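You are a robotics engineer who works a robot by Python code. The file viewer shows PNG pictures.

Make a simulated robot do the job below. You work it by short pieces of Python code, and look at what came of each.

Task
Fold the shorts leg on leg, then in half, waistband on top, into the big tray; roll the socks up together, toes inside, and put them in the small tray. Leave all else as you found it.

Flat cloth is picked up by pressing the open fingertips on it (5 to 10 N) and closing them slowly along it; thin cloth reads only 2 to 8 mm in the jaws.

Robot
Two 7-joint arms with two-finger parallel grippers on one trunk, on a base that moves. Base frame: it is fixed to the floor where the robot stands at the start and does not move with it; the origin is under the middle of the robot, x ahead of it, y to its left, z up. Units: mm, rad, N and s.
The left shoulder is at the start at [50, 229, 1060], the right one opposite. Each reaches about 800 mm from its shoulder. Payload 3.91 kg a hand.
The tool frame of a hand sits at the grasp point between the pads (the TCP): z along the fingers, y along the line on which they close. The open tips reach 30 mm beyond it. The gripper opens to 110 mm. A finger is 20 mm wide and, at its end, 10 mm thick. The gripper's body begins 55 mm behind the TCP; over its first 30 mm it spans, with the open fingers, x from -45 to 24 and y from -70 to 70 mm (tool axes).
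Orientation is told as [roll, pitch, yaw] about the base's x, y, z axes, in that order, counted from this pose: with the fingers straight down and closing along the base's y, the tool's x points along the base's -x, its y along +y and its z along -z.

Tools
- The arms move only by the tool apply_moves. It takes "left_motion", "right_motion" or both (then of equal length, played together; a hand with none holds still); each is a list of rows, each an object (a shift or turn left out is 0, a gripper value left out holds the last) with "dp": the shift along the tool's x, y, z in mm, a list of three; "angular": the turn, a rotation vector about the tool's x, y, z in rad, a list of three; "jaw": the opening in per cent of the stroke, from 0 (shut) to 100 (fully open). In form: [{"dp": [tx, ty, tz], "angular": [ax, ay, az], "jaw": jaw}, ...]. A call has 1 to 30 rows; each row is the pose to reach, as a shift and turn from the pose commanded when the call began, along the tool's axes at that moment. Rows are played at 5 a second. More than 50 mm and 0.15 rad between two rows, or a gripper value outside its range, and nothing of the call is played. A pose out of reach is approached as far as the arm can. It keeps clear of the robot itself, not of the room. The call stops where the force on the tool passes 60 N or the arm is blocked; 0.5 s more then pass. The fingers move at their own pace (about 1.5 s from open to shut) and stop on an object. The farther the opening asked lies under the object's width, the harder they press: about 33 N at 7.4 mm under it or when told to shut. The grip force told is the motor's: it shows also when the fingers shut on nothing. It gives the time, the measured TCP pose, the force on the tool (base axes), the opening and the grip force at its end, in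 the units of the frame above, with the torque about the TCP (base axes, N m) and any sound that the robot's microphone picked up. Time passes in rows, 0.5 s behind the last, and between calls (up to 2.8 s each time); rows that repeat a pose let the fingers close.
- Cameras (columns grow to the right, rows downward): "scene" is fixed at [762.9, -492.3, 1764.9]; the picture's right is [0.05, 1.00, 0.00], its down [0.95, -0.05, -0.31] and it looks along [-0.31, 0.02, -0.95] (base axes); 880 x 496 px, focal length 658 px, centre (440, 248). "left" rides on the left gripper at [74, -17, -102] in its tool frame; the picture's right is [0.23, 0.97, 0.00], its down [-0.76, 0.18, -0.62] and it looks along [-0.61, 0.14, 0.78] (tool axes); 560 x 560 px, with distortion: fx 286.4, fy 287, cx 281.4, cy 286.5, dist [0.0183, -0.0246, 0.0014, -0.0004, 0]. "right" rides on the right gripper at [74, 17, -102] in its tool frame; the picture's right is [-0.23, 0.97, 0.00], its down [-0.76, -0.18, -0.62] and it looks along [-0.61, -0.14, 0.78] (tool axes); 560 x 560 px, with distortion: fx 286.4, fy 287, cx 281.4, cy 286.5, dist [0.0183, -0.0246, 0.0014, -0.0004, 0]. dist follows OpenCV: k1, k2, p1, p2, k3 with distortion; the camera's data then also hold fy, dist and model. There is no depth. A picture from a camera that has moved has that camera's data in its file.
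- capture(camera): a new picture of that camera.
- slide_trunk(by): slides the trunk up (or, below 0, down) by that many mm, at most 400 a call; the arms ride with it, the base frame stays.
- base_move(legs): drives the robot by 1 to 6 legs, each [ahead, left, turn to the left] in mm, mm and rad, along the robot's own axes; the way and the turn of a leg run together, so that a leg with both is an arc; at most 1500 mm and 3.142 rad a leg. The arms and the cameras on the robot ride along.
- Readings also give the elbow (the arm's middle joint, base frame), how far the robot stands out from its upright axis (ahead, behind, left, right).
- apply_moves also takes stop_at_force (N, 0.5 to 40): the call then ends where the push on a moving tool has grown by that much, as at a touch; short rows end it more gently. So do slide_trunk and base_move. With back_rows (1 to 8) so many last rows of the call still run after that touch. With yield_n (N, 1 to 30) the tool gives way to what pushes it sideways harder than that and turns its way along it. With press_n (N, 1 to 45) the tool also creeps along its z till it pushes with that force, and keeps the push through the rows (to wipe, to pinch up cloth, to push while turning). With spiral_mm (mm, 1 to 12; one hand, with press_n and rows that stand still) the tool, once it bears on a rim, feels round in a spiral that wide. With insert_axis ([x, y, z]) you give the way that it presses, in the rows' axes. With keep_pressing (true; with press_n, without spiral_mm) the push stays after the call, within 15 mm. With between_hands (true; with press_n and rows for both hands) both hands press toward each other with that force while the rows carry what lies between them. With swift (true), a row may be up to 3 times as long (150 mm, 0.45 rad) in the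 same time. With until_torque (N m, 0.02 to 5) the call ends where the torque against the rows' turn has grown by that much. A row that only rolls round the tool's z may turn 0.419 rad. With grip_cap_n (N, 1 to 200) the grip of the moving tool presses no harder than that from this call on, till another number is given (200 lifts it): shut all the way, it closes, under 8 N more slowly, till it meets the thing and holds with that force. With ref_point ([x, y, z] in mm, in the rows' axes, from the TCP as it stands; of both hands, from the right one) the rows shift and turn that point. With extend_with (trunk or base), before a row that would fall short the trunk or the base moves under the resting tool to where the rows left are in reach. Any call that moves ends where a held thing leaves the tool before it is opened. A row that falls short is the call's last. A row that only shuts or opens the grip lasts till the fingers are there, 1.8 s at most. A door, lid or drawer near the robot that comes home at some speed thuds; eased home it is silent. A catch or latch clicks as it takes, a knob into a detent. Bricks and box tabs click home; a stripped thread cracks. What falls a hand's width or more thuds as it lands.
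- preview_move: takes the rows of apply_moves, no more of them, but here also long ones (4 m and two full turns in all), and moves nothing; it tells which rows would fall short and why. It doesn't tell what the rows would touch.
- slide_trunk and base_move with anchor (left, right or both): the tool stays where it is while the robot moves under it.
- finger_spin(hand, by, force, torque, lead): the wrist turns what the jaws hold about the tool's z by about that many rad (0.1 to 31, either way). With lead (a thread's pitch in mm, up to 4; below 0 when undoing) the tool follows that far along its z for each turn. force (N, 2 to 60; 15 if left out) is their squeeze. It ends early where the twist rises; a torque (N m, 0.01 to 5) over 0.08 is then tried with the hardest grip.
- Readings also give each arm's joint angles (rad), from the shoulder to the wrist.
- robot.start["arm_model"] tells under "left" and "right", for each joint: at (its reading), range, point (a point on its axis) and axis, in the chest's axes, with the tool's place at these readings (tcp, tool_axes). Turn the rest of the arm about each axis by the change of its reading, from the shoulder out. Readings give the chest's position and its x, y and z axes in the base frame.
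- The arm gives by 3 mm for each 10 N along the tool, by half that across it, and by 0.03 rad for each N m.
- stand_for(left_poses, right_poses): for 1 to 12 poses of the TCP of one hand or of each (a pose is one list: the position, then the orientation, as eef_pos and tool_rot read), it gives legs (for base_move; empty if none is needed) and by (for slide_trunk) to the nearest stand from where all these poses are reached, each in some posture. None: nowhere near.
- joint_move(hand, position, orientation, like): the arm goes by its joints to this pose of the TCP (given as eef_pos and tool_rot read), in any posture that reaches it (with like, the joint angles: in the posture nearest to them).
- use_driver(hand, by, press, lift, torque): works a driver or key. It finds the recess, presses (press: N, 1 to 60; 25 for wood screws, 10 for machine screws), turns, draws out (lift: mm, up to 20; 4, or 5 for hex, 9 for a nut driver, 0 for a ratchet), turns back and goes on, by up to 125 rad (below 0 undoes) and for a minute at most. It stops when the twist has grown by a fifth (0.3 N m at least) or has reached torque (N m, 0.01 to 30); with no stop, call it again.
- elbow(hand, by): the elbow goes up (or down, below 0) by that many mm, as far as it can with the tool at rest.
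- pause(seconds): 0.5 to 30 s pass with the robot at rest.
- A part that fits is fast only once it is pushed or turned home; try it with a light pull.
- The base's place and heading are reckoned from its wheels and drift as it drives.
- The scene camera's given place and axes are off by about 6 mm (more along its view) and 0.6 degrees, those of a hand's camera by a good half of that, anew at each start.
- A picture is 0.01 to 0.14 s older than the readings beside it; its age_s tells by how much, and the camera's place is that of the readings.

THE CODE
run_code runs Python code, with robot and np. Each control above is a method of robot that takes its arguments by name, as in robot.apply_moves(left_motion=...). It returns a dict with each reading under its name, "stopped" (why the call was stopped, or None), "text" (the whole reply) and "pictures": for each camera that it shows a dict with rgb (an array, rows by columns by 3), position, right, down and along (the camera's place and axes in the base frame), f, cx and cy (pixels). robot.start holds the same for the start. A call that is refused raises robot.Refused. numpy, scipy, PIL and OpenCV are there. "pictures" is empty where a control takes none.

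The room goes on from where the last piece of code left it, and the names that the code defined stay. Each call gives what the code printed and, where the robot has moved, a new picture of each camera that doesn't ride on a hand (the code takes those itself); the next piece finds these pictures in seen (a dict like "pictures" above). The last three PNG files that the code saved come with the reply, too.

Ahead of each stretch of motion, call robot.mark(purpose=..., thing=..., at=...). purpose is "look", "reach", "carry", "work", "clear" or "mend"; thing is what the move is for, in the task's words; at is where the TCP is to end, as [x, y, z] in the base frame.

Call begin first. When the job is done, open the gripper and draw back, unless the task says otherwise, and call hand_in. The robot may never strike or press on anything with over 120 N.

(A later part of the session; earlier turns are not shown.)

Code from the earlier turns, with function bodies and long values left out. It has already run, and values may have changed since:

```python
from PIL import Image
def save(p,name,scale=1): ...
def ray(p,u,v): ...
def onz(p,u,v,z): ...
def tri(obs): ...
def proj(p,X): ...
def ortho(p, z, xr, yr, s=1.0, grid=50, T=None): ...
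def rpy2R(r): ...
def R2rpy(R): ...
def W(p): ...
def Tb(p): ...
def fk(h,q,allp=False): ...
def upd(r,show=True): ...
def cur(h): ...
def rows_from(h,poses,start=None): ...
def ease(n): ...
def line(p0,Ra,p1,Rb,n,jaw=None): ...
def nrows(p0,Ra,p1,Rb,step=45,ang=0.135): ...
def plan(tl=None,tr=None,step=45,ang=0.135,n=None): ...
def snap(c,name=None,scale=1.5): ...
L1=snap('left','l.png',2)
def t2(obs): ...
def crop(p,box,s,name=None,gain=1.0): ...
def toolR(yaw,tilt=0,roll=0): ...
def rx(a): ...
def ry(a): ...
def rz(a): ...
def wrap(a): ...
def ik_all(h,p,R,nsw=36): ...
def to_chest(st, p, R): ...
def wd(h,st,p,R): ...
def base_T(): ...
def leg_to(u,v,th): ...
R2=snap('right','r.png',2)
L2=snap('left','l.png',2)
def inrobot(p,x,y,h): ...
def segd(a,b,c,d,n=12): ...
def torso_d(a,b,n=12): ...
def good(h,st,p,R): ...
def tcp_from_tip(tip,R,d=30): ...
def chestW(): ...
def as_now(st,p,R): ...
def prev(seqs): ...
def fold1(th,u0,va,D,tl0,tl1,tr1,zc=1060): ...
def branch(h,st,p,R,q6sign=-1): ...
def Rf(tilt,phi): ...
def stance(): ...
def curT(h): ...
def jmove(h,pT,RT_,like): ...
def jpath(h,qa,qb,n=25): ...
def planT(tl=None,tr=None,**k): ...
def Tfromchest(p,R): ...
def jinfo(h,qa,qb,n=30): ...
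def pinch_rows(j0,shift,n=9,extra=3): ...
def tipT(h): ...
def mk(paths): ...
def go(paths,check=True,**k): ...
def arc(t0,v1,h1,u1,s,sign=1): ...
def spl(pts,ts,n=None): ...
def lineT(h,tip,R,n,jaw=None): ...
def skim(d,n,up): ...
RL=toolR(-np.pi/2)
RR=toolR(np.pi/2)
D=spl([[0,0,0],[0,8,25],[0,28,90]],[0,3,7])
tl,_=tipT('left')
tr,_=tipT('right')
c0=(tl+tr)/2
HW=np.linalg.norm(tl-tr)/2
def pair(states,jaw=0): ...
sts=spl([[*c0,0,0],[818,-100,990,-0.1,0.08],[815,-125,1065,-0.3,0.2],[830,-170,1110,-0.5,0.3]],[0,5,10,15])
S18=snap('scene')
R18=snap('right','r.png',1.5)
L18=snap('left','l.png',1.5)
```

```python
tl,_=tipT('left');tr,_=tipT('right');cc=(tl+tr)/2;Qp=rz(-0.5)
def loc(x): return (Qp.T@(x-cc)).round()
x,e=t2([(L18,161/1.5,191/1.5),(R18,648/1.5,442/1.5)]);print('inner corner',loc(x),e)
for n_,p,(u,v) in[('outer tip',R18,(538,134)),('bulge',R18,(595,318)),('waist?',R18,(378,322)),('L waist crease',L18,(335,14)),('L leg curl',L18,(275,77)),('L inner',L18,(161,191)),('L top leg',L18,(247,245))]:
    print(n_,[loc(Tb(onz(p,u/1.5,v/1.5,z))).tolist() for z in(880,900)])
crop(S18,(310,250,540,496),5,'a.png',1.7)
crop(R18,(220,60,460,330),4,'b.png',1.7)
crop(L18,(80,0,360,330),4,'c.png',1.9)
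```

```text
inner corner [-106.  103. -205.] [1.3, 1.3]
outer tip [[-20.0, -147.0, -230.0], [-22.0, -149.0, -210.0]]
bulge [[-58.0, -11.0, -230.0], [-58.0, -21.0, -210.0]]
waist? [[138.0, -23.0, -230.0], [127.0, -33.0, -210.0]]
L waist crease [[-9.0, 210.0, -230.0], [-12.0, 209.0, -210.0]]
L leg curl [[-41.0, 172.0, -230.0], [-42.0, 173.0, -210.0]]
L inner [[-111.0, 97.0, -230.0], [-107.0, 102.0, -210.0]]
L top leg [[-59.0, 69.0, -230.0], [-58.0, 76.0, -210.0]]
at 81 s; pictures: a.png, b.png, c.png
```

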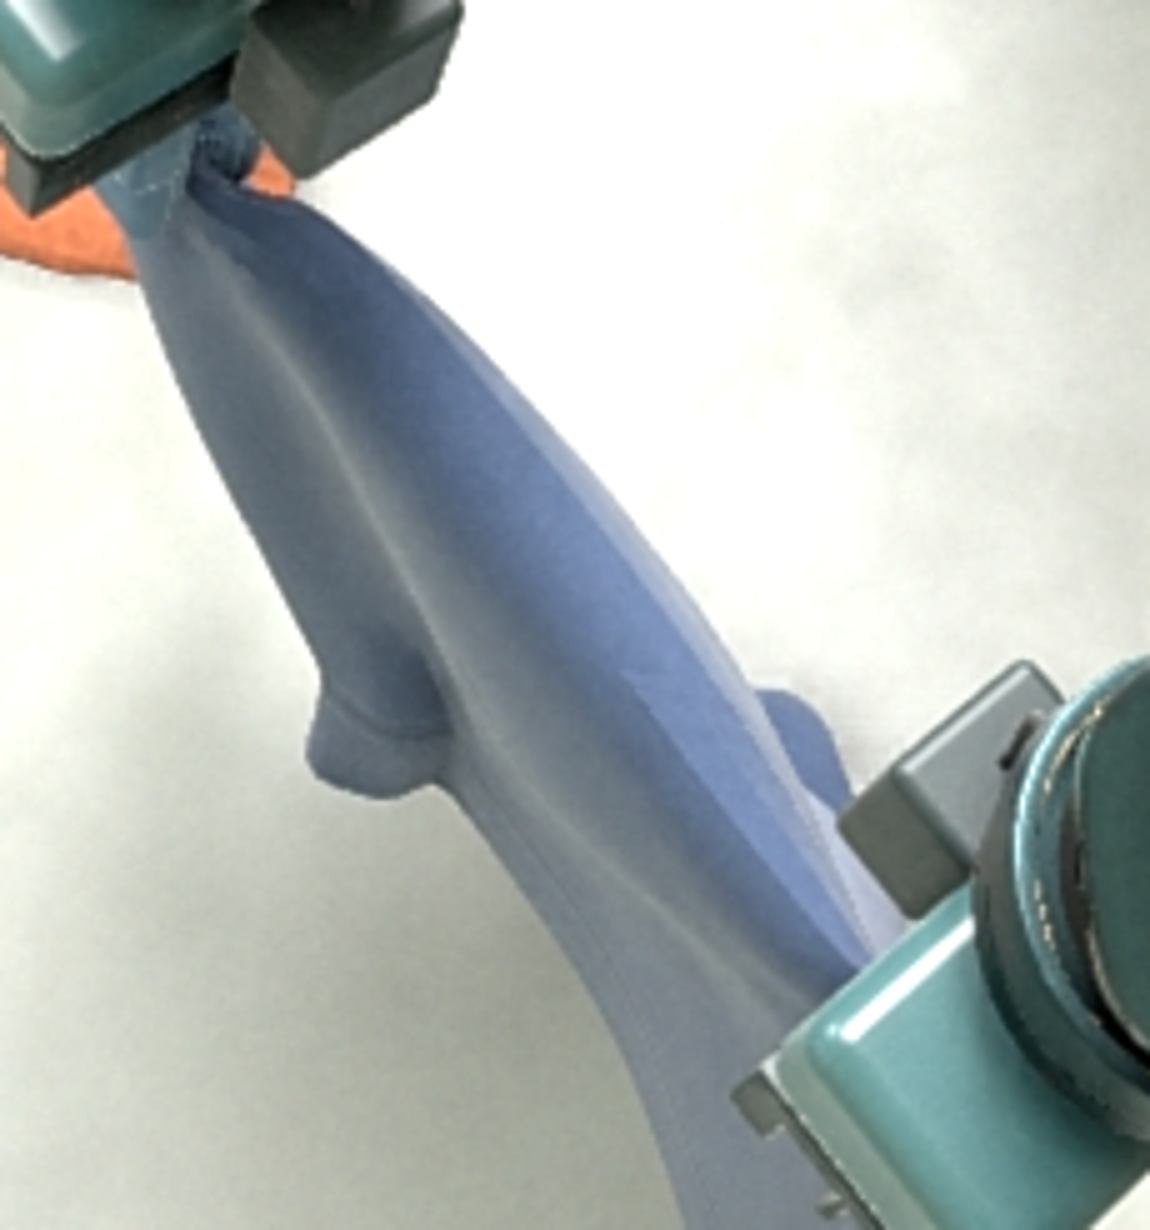

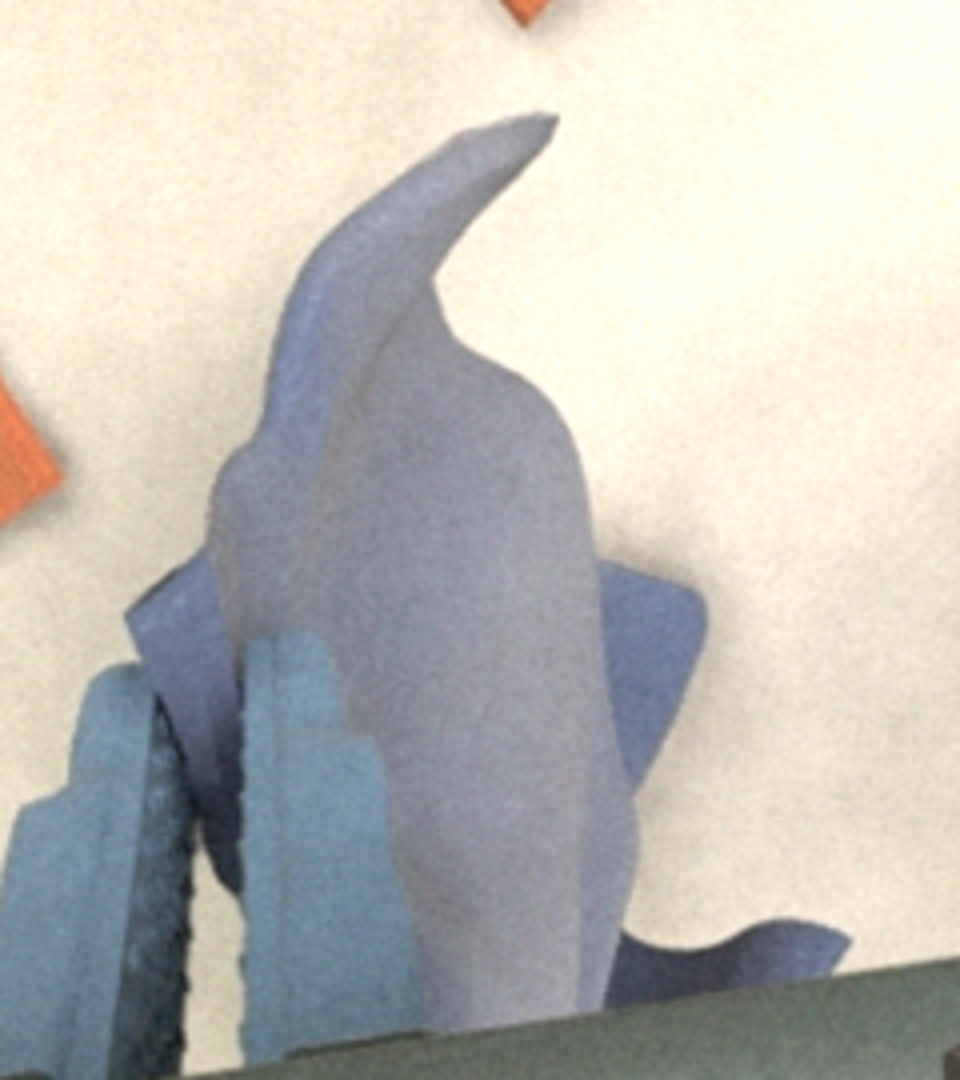

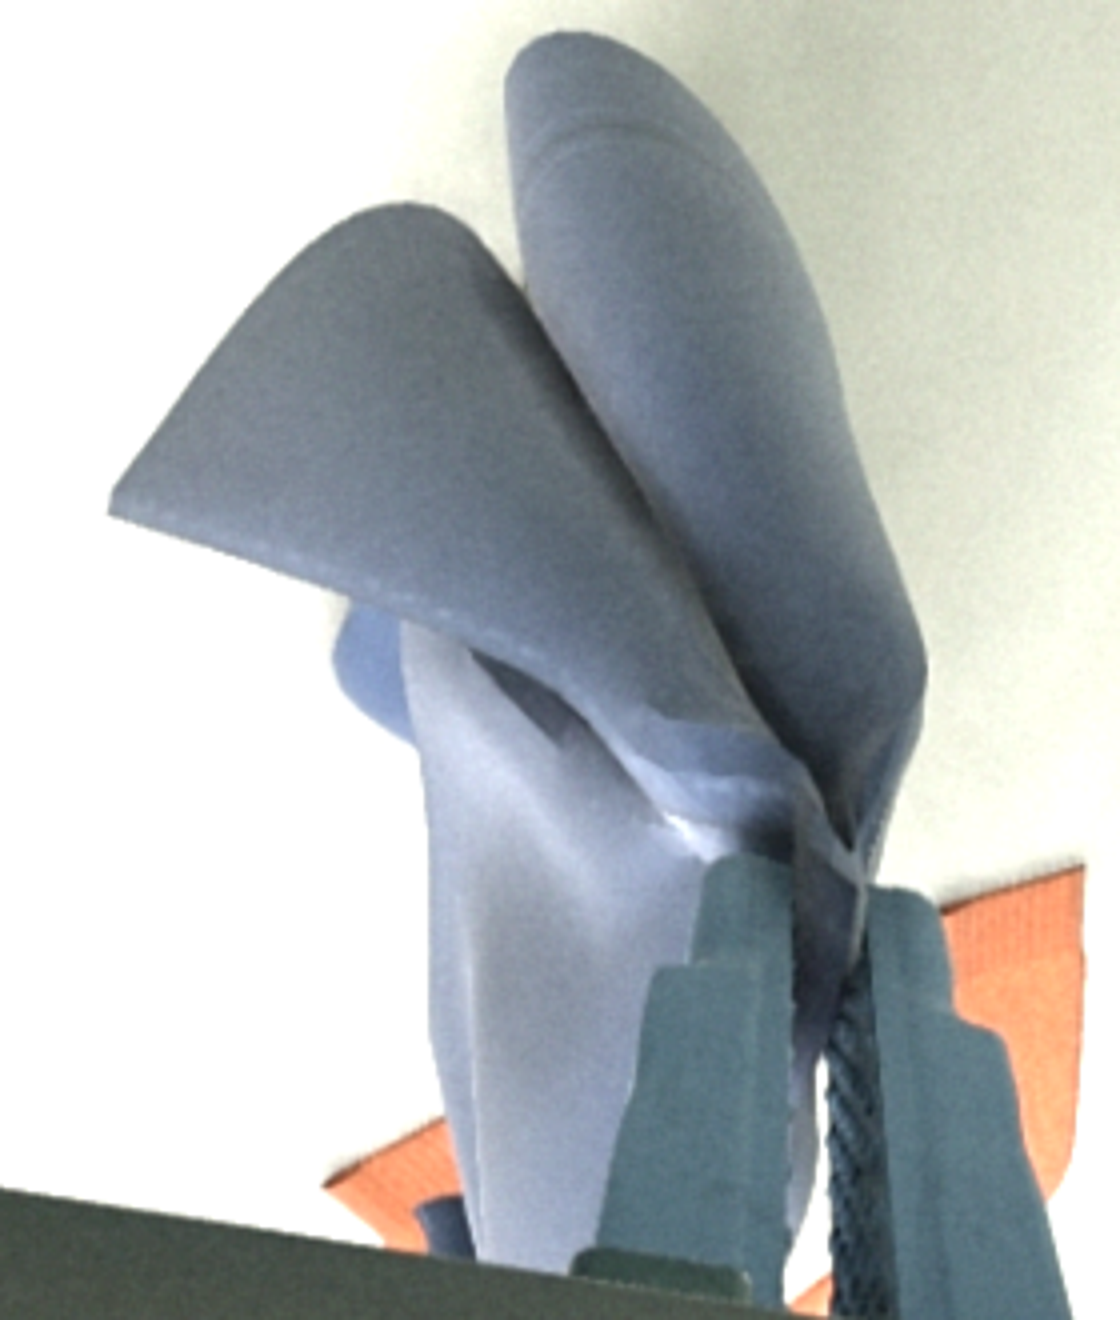

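```python
def pair2(states,jl=0,jr=0):
    # state: right tip (3), yaw, forward tilt, ridge tilt
    PL=[];PR=[]
    for s in states:
        t=np.array(s[:3]);Q=rz(s[3])@rx(s[5])@ry(-s[4]);e=rz(s[3])@rx(s[5])@np.array([0,2*HW,0])
        PL.append((t+e,Q@RL,jl));PR.append((t,Q@RR,jr))
    return {'left':PL,'right':PR}
tr,_=tipT('right');print(tr)
sts=spl([[*tr,-0.5,0.3,0],[765,-255,915,-0.5,0.0,1.08]],[0,14])
print(robot.preview_move(**mk(pair2(sts)))['text'])
```

```text
[ 776.83238053 -270.78364012 1109.21343752]
every row is in reach
at 84 s; pictures: scene
```

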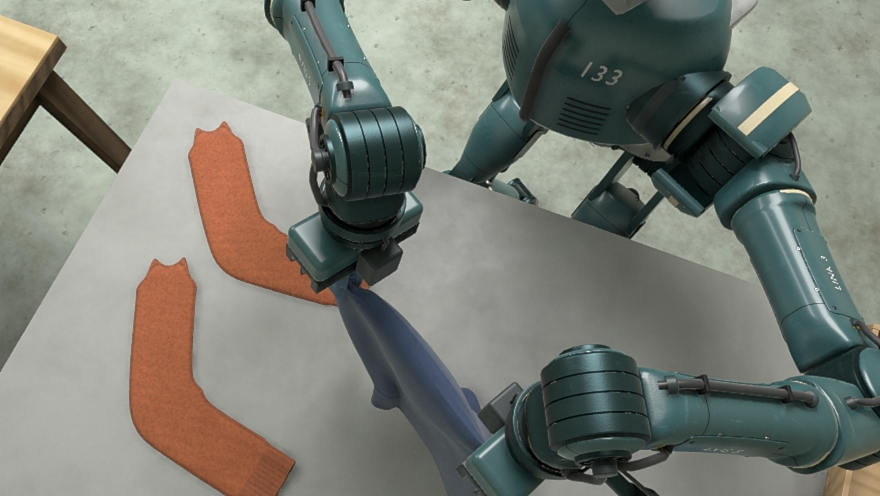

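```python
robot.mark(purpose='mend',thing='shorts: let the slipped lower leg fall back into the fold',at=W([753,-278,1070]).tolist())
r=upd(robot.slide_trunk(by=140))
tr,_=tipT('right');print(tr)
sts=spl([[*tr,-0.5,0.3,0],[765,-255,1055,-0.5,0.0,1.08]],[0,14])
r=go(pair2(sts))
S19=snap('scene');R19=snap('right','r.png',2);L19=snap('left','l.png',2)
```

```text
t 86.3 stopped None
  left T [ 877.9  -66.7 1277.6] rpyT [ 0.3   -0.003 -2.07 ] F [-0.4 -0.1 -1.8] w 7.1 g 11.9 q [2.098, 0.888, -1.475, 1.538, 1.723, -1.836, -0.929] elbT [ 721.  197. 1309.]
  right T [ 769.5 -267.4 1277.4] rpyT [-0.295  0.     1.075] F [ 0.4  0.5 -1. ] w 9.4 g 27.9 q [2.091, -0.038, -1.435, 1.093, 1.712, -1.794, -0.375] elbT [ 507. -426. 1357.]
  chestT [ 311.  -108.6 1200.7] base [235.5, -229.2, -0.89] out [530.0, 300.0, 520.0, 300.0]
[ 777.16206139 -271.56051373 1248.69593573]
t 90.6 stopped None
  left T [ 802.2 -183.1 1269.8] rpyT [-2.000e-03  1.075e+00 -2.078e+00] F [-0.4  0.4 -3. ] w 7.1 g 12.4 q [2.47, -0.101, -2.407, 1.309, 1.953, -2.005, -0.899] elbT [ 618.  -56. 1432.]
  right T [ 752.1 -277.5 1069.8] rpyT [-0.014 -1.081  1.08 ] F [-1.3  0.7 -0.6] w 9.4 g 28.1 q [1.182, 0.545, -1.192, 1.721, 1.808, -0.82, -0.621] elbT [ 420. -579. 1103.]
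  chestT [ 310.8 -108.6 1200.8] base [235.5, -229.2, -0.89] out [530.0, 300.0, 300.0, 440.0]
at 93 s; pictures: scene, r.png, l.png
```

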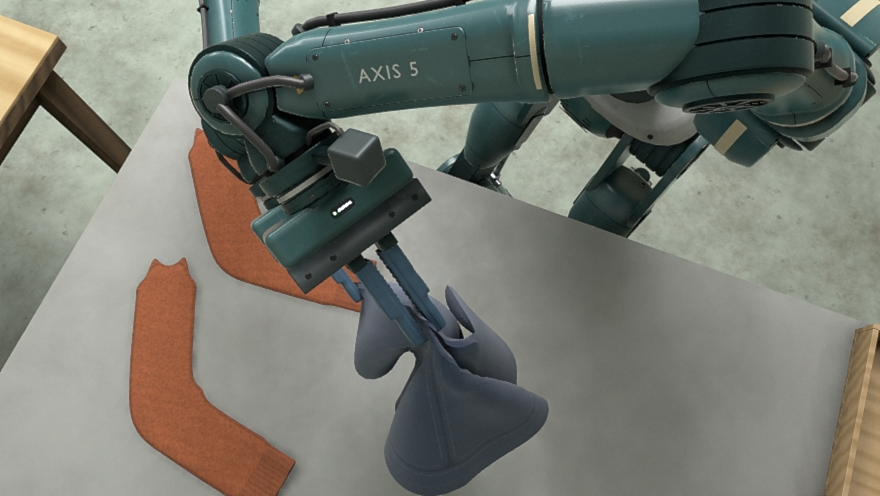

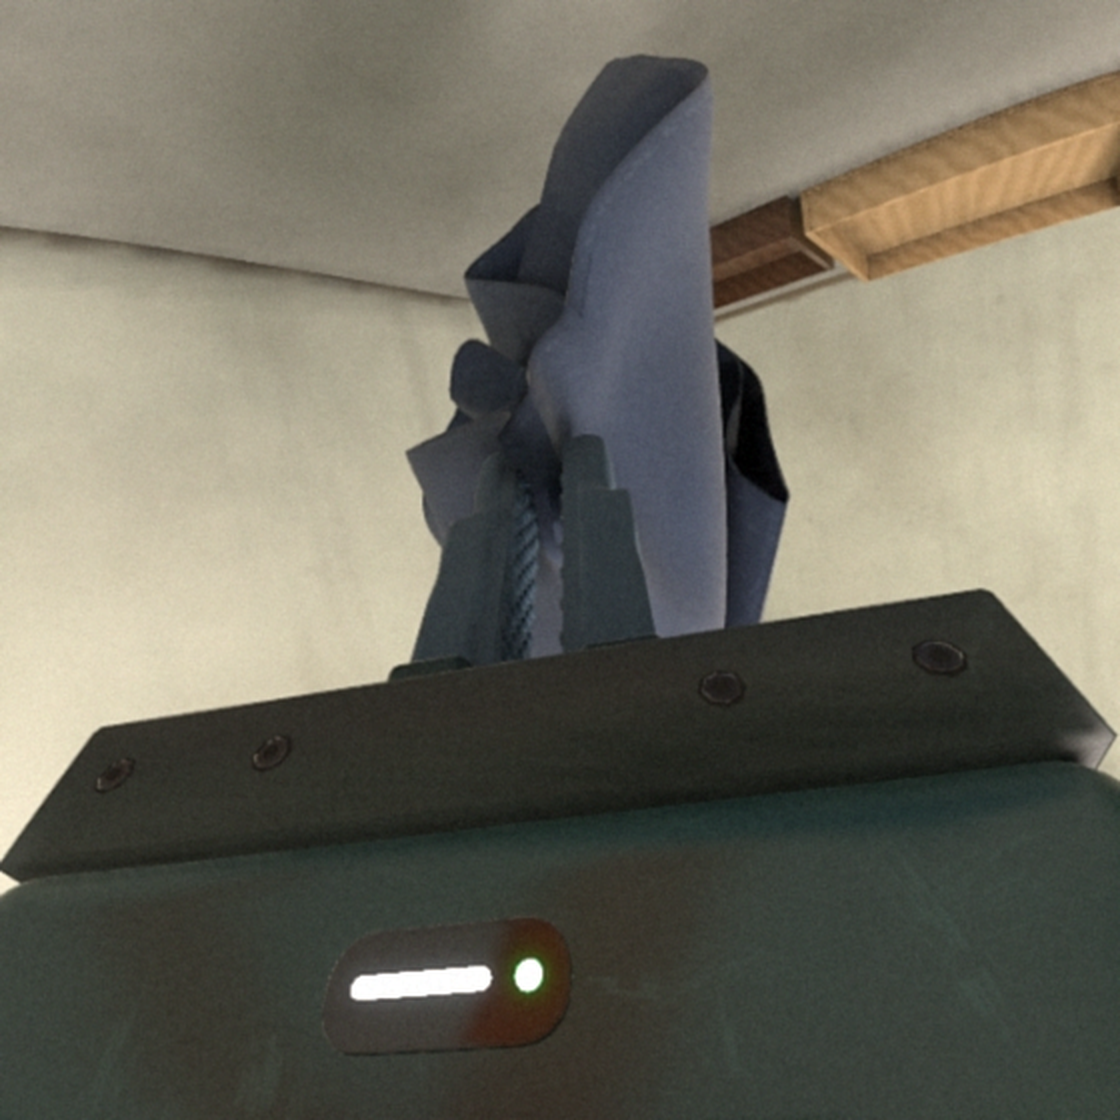

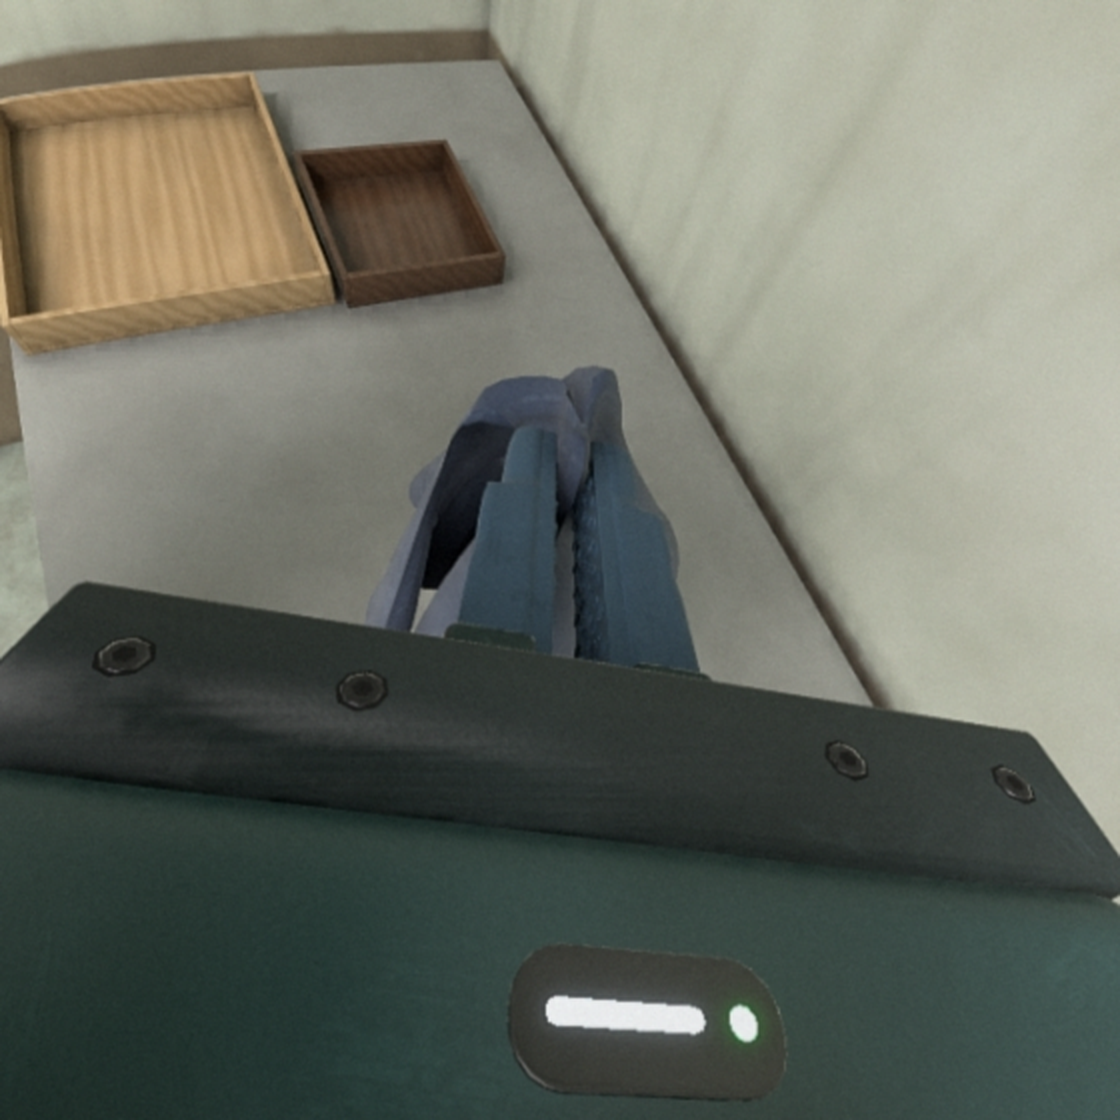

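```python
def avg(c,n=8):
    ps=[snap(c) for _ in range(n)];p=dict(ps[0]);p['rgb']=np.mean([q['rgb'].astype(float) for q in ps],0);return p
def crop(p,box,s,name=None,gain=1.0,gamma=1.0):
    a=np.clip((np.asarray(p['rgb'],float)/255)**gamma*gain*255,0,255).astype(np.uint8)
    im=Image.fromarray(a).crop(box);im=im.resize((im.width*s,im.height*s),Image.BICUBIC)
    if name: im.save(name)
    return im
Ra=avg('right');Sa_=avg('scene',4)
crop(Ra,(180,10,420,350),4,'a.png',1.7,0.75)
crop(Sa_,(310,230,570,496),5,'b.png',1.6,0.8)
```

```text
at 93 s; pictures: a.png, b.png
```

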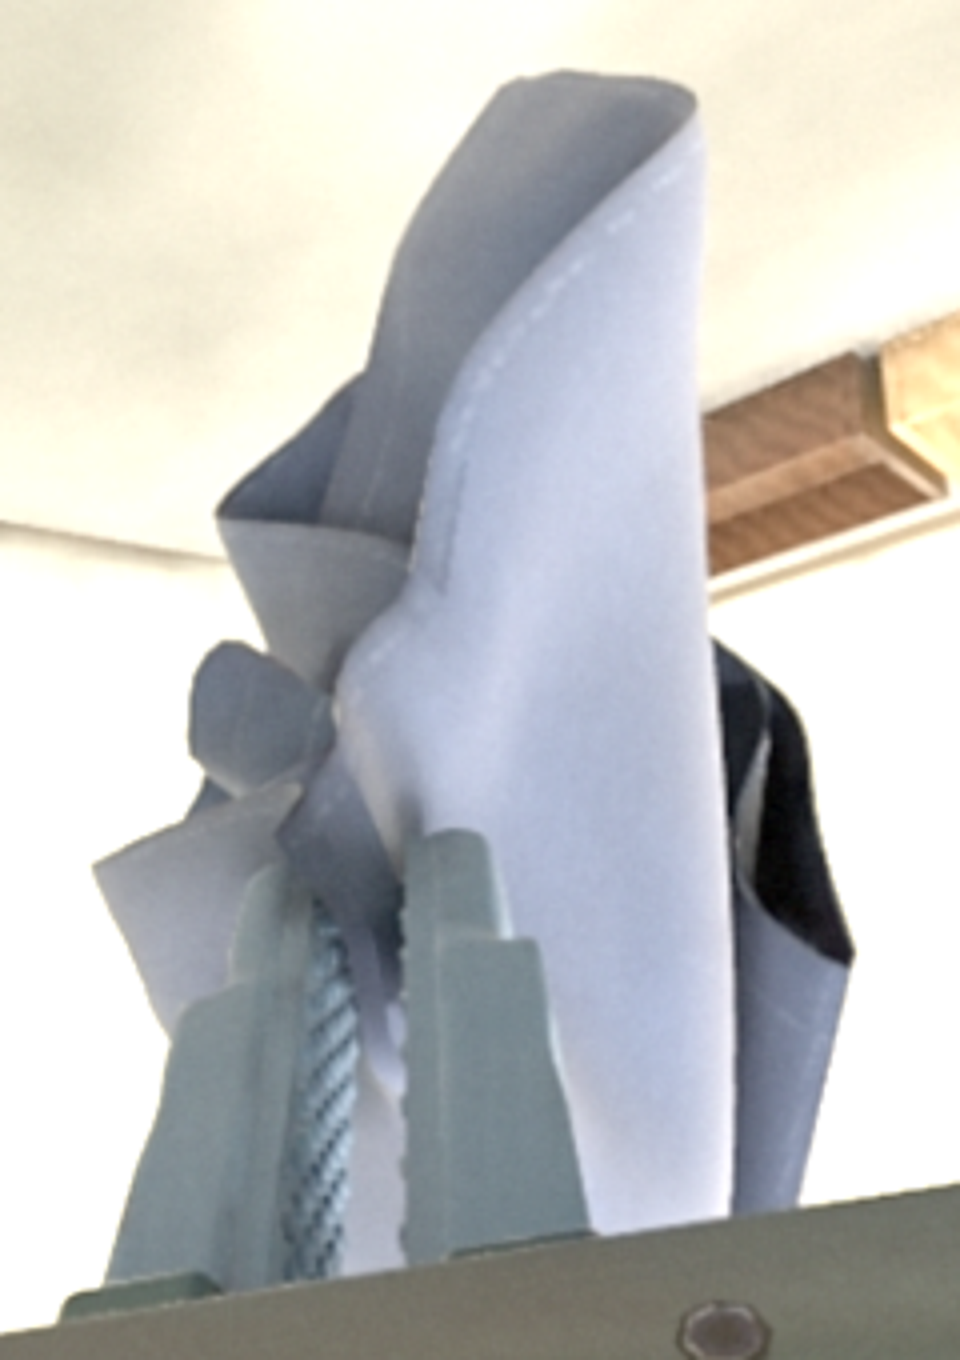

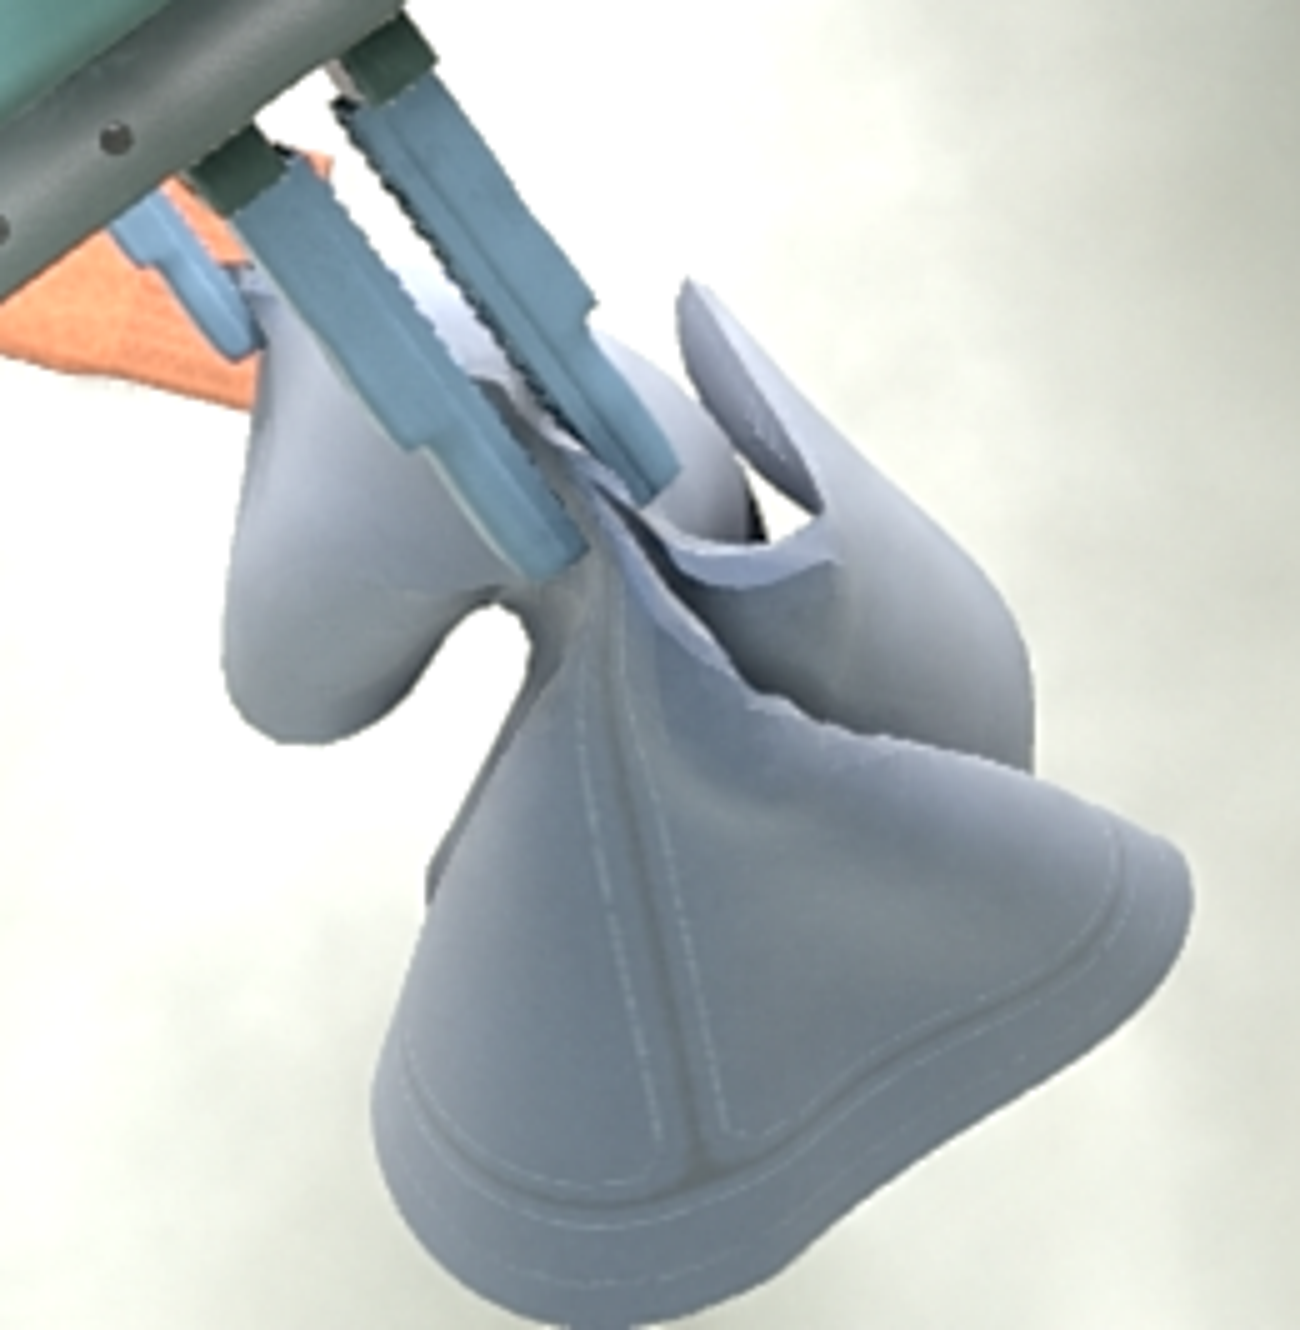

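```python
import time
robot.mark(purpose='mend',thing='shorts: lay them down to refold',at=W([650,-90,850]).tolist())
r=upd(robot.base_move(legs=[leg_to(300,10,0.0)]));print(base_T())
tr,Rr_=tipT('right');print(tr,tipT('left')[0])
```

```text
t 95.6 stopped None
  left T [ 776.2  161.3 1270.3] rpyT [-0.004  1.075 -1.625] F [ 0.1  0.3 -3. ] w 7.0 g 11.0 q [2.47, -0.101, -2.407, 1.307, 1.951, -2.007, -0.902] elbT [ 555.  195. 1432.]
  right T [ 772.4   54.7 1069.7] rpyT [-0.016 -1.08   1.538] F [-1.5  0.1 -0.7] w 9.4 g 28.2 q [1.182, 0.545, -1.192, 1.721, 1.808, -0.82, -0.621] elbT [ 606. -363. 1103.]
  chestT [ 301.4   12.2 1200.8] base [281.4, -114.4, -0.427] out [530.0, 300.0, 300.0, 440.0]
(np.float64(303.5256492318084), np.float64(12.062348793215195), np.float64(-0.0011496351921068126))
[ 773.75706409   81.08418378 1055.56195894] [ 777.48537916  187.69782821 1256.02814688]
at 96 s; pictures: scene
```

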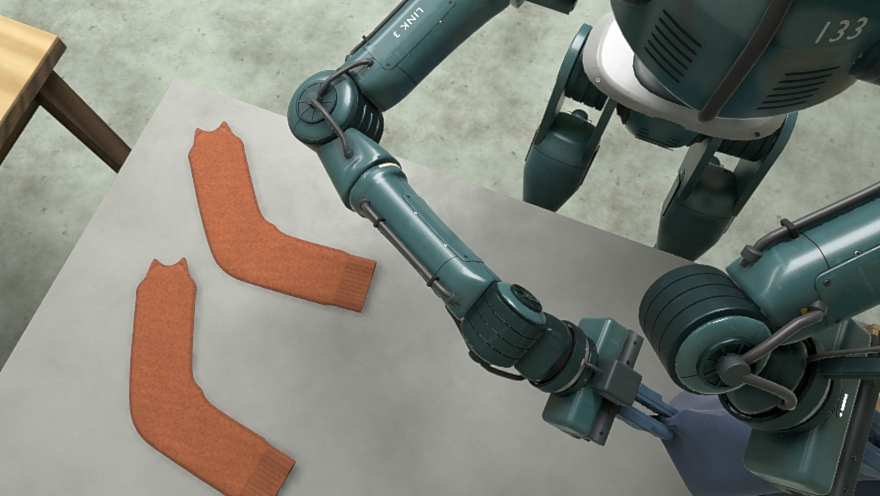

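```python
import os; print('elapsed min', (time.time()-os.path.getmtime('scene0.png'))/60)
sts=spl([[*tr,-0.04,0.0,1.08],[835,-20,1110,0,0.12,0.55],[905,-95,1110,0,0.3,0.05]],[0,8,16])
r=go(pair2(sts))
S20=snap('scene');R20=snap('right','r.png',1.5);L20=snap('left','l.png',1.5)
```

```text
elapsed min 51.62629760901133
t 103.6 stopped None
  left T [ 895.4  130.7 1149.9] rpyT [ 0.299  0.049 -1.569] F [-0.5 -1.  -1.7] w 6.8 g 10.9 q [2.159, 0.293, -2.142, 1.25, 1.974, -1.258, -0.771] elbT [ 610.  314. 1359.]
  right T [ 895.6  -96.2 1138.7] rpyT [-0.302 -0.047  1.571] F [-0.5  0.6 -0.5] w 9.4 g 27.9 q [1.756, 0.396, -1.478, 1.265, 1.484, -1.548, -0.696] elbT [ 638. -319. 1256.]
  chestT [ 301.2   12.2 1200.5] base [281.4, -114.1, -0.427] out [630.0, 300.0, 380.0, 400.0]
at 106 s; pictures: scene, r.png, l.png
```

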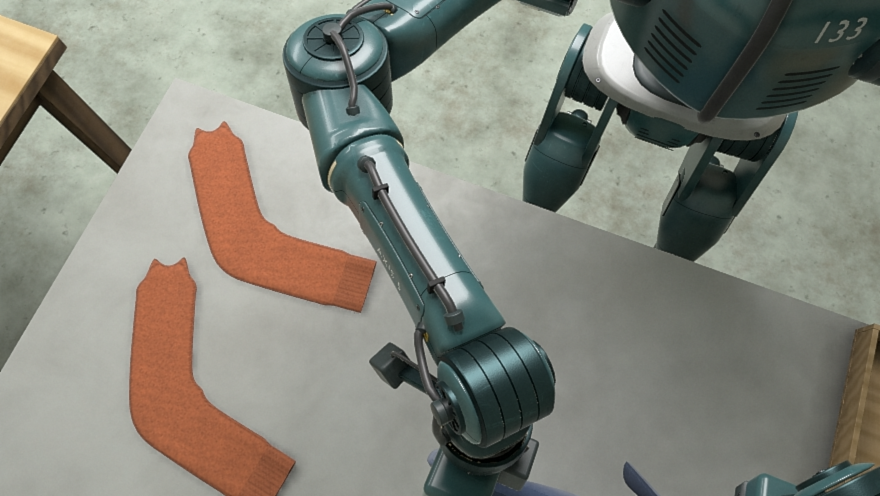

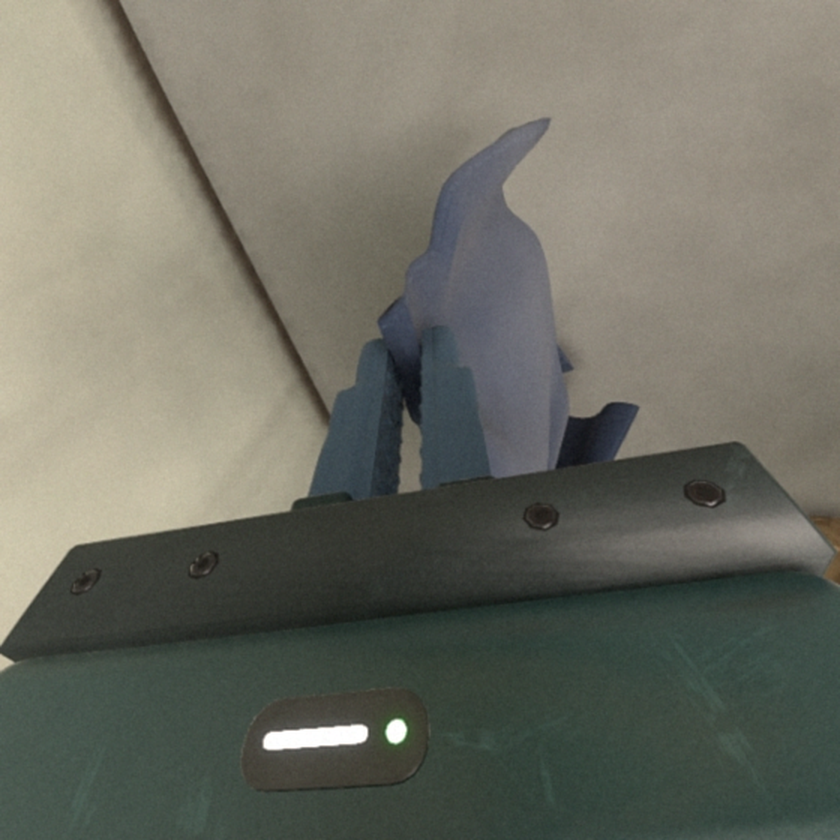

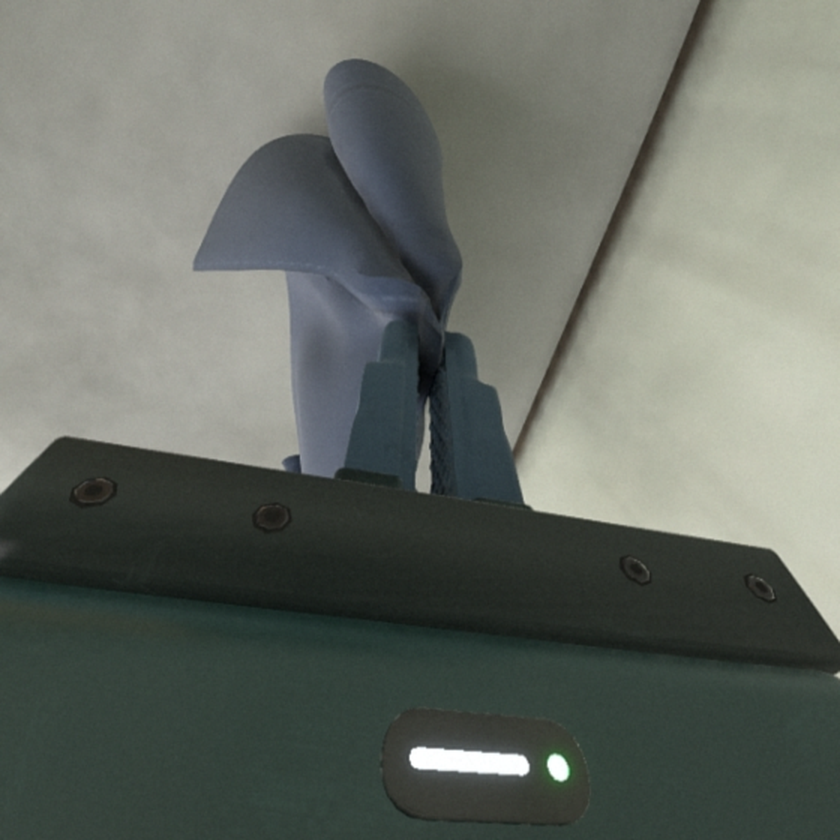

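```python
tr,_=tipT('right')
sts=spl([[*tr,0,0.3,0.05],[890,-95,1045,0,0.3,0.03],[815,-92,985,0,0.33,0.0],[700,-85,885,0,0.4,0],[625,-80,826,0,0.5,0]],[0,3,7,13,19])
r=go(pair2(sts))
S21=snap('scene');R21=snap('right','r.png',1.5);L21=snap('left','l.png',1.5)
```

```text
t 110.0 stopped None
  left T [611.8 148.2 852.7] rpyT [ 0.501  0.003 -1.571] F [ 0.6 -0.9  0.3] w 7.0 g 11.2 q [1.381, 0.627, -2.224, 2.377, 0.403, -1.417, 0.497] elbT [ 606.  409. 1140.]
  right T [609.6 -78.9 853.3] rpyT [-0.497 -0.005  1.569] F [-0.2  0.4  0.2] w 9.4 g 28.0 q [1.194, 0.531, -2.002, 2.311, 0.433, -1.553, 0.403] elbT [ 604. -358. 1092.]
  chestT [ 301.2   12.1 1201.4] base [281.4, -114.1, -0.427] out [380.0, 300.0, 470.0, 440.0]
at 110 s; pictures: scene, r.png, l.png
```

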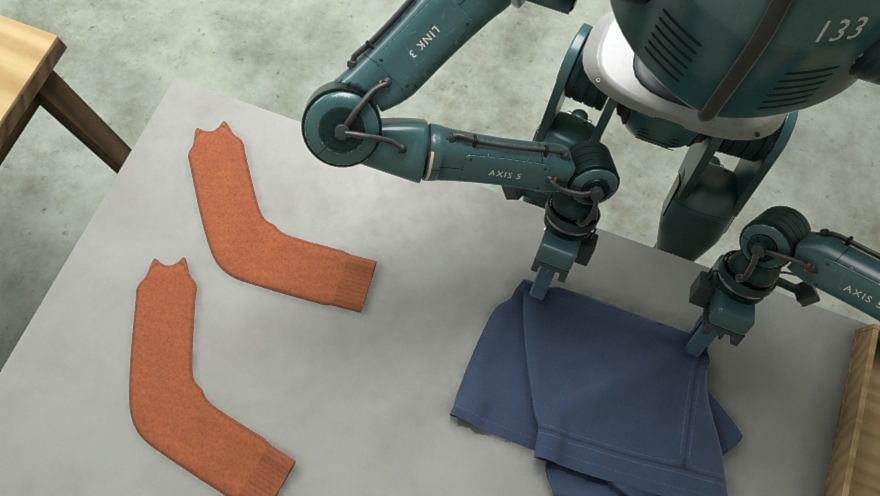

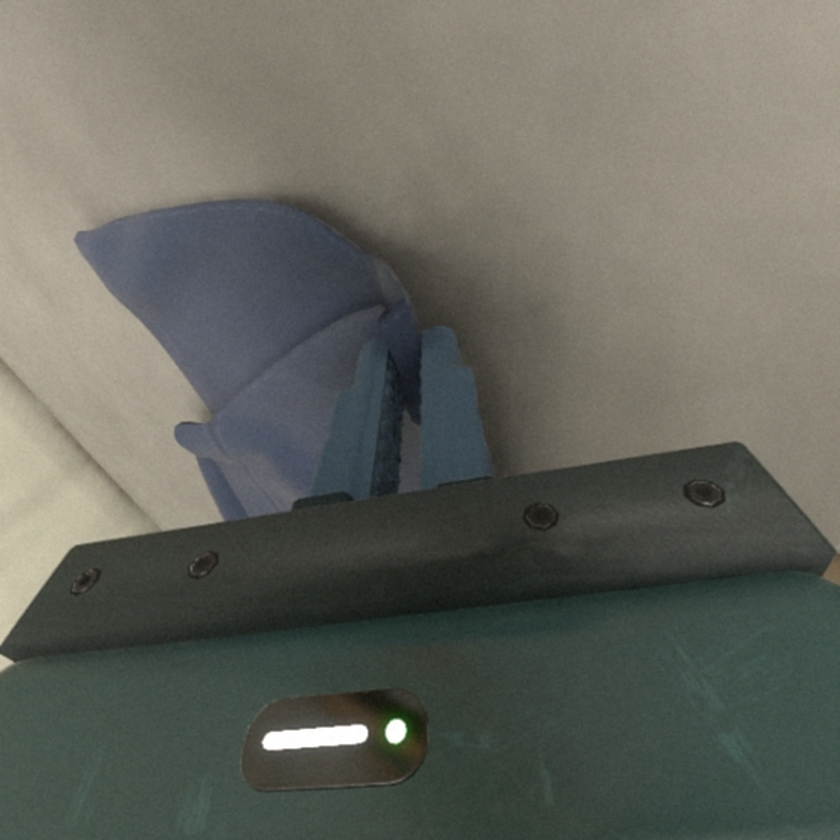

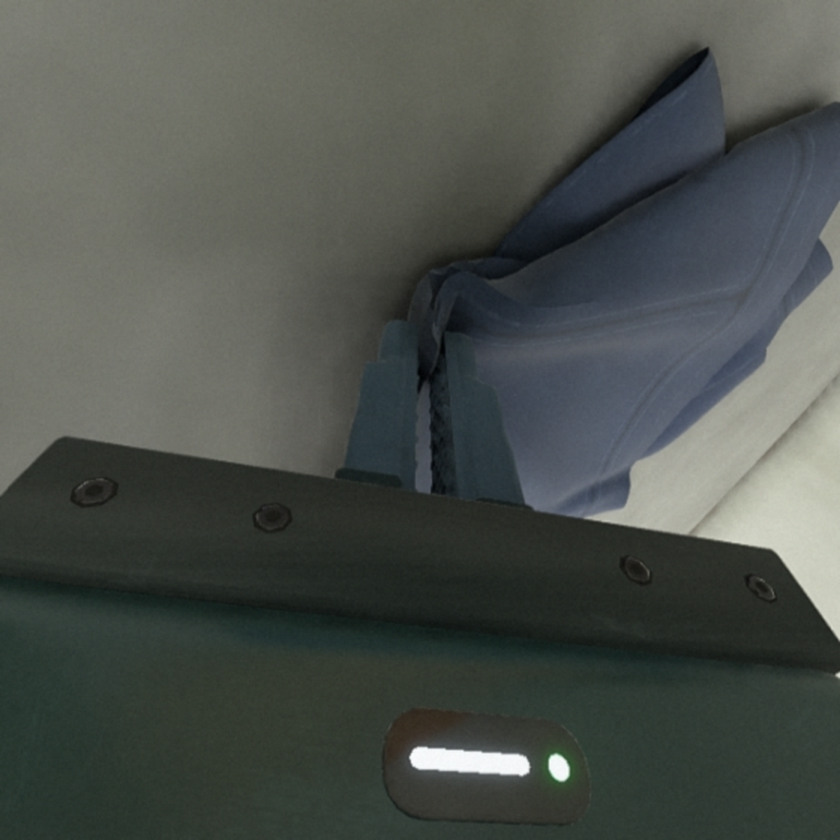

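```python
ortho(S21,806,(560,1000),(-260,340),2.2,20,T=W).save('o1.png')
print('hem corner R',Tb(onz(R21,75/1.5,240/1.5,803)).round(),'scene',Tb(onz(S21,450,414,803)).round())
print('waist corner',t2([(R21,178/1.5,428/1.5),(L21,628/1.5,505/1.5)]),Tb(onz(S21,534,455,825)).round())
crop(avg('scene',4),(430,260,770,496),4,'a.png',1.7,0.85)
```

```text
hem corner R [ 860. -133.  803.] scene [ 829. -145.  803.]
waist corner (array([860.6,  -2.8, 825.8]), [5.4, 5.4]) [840. -18. 825.]
at 110 s; pictures: o1.png, a.png
```

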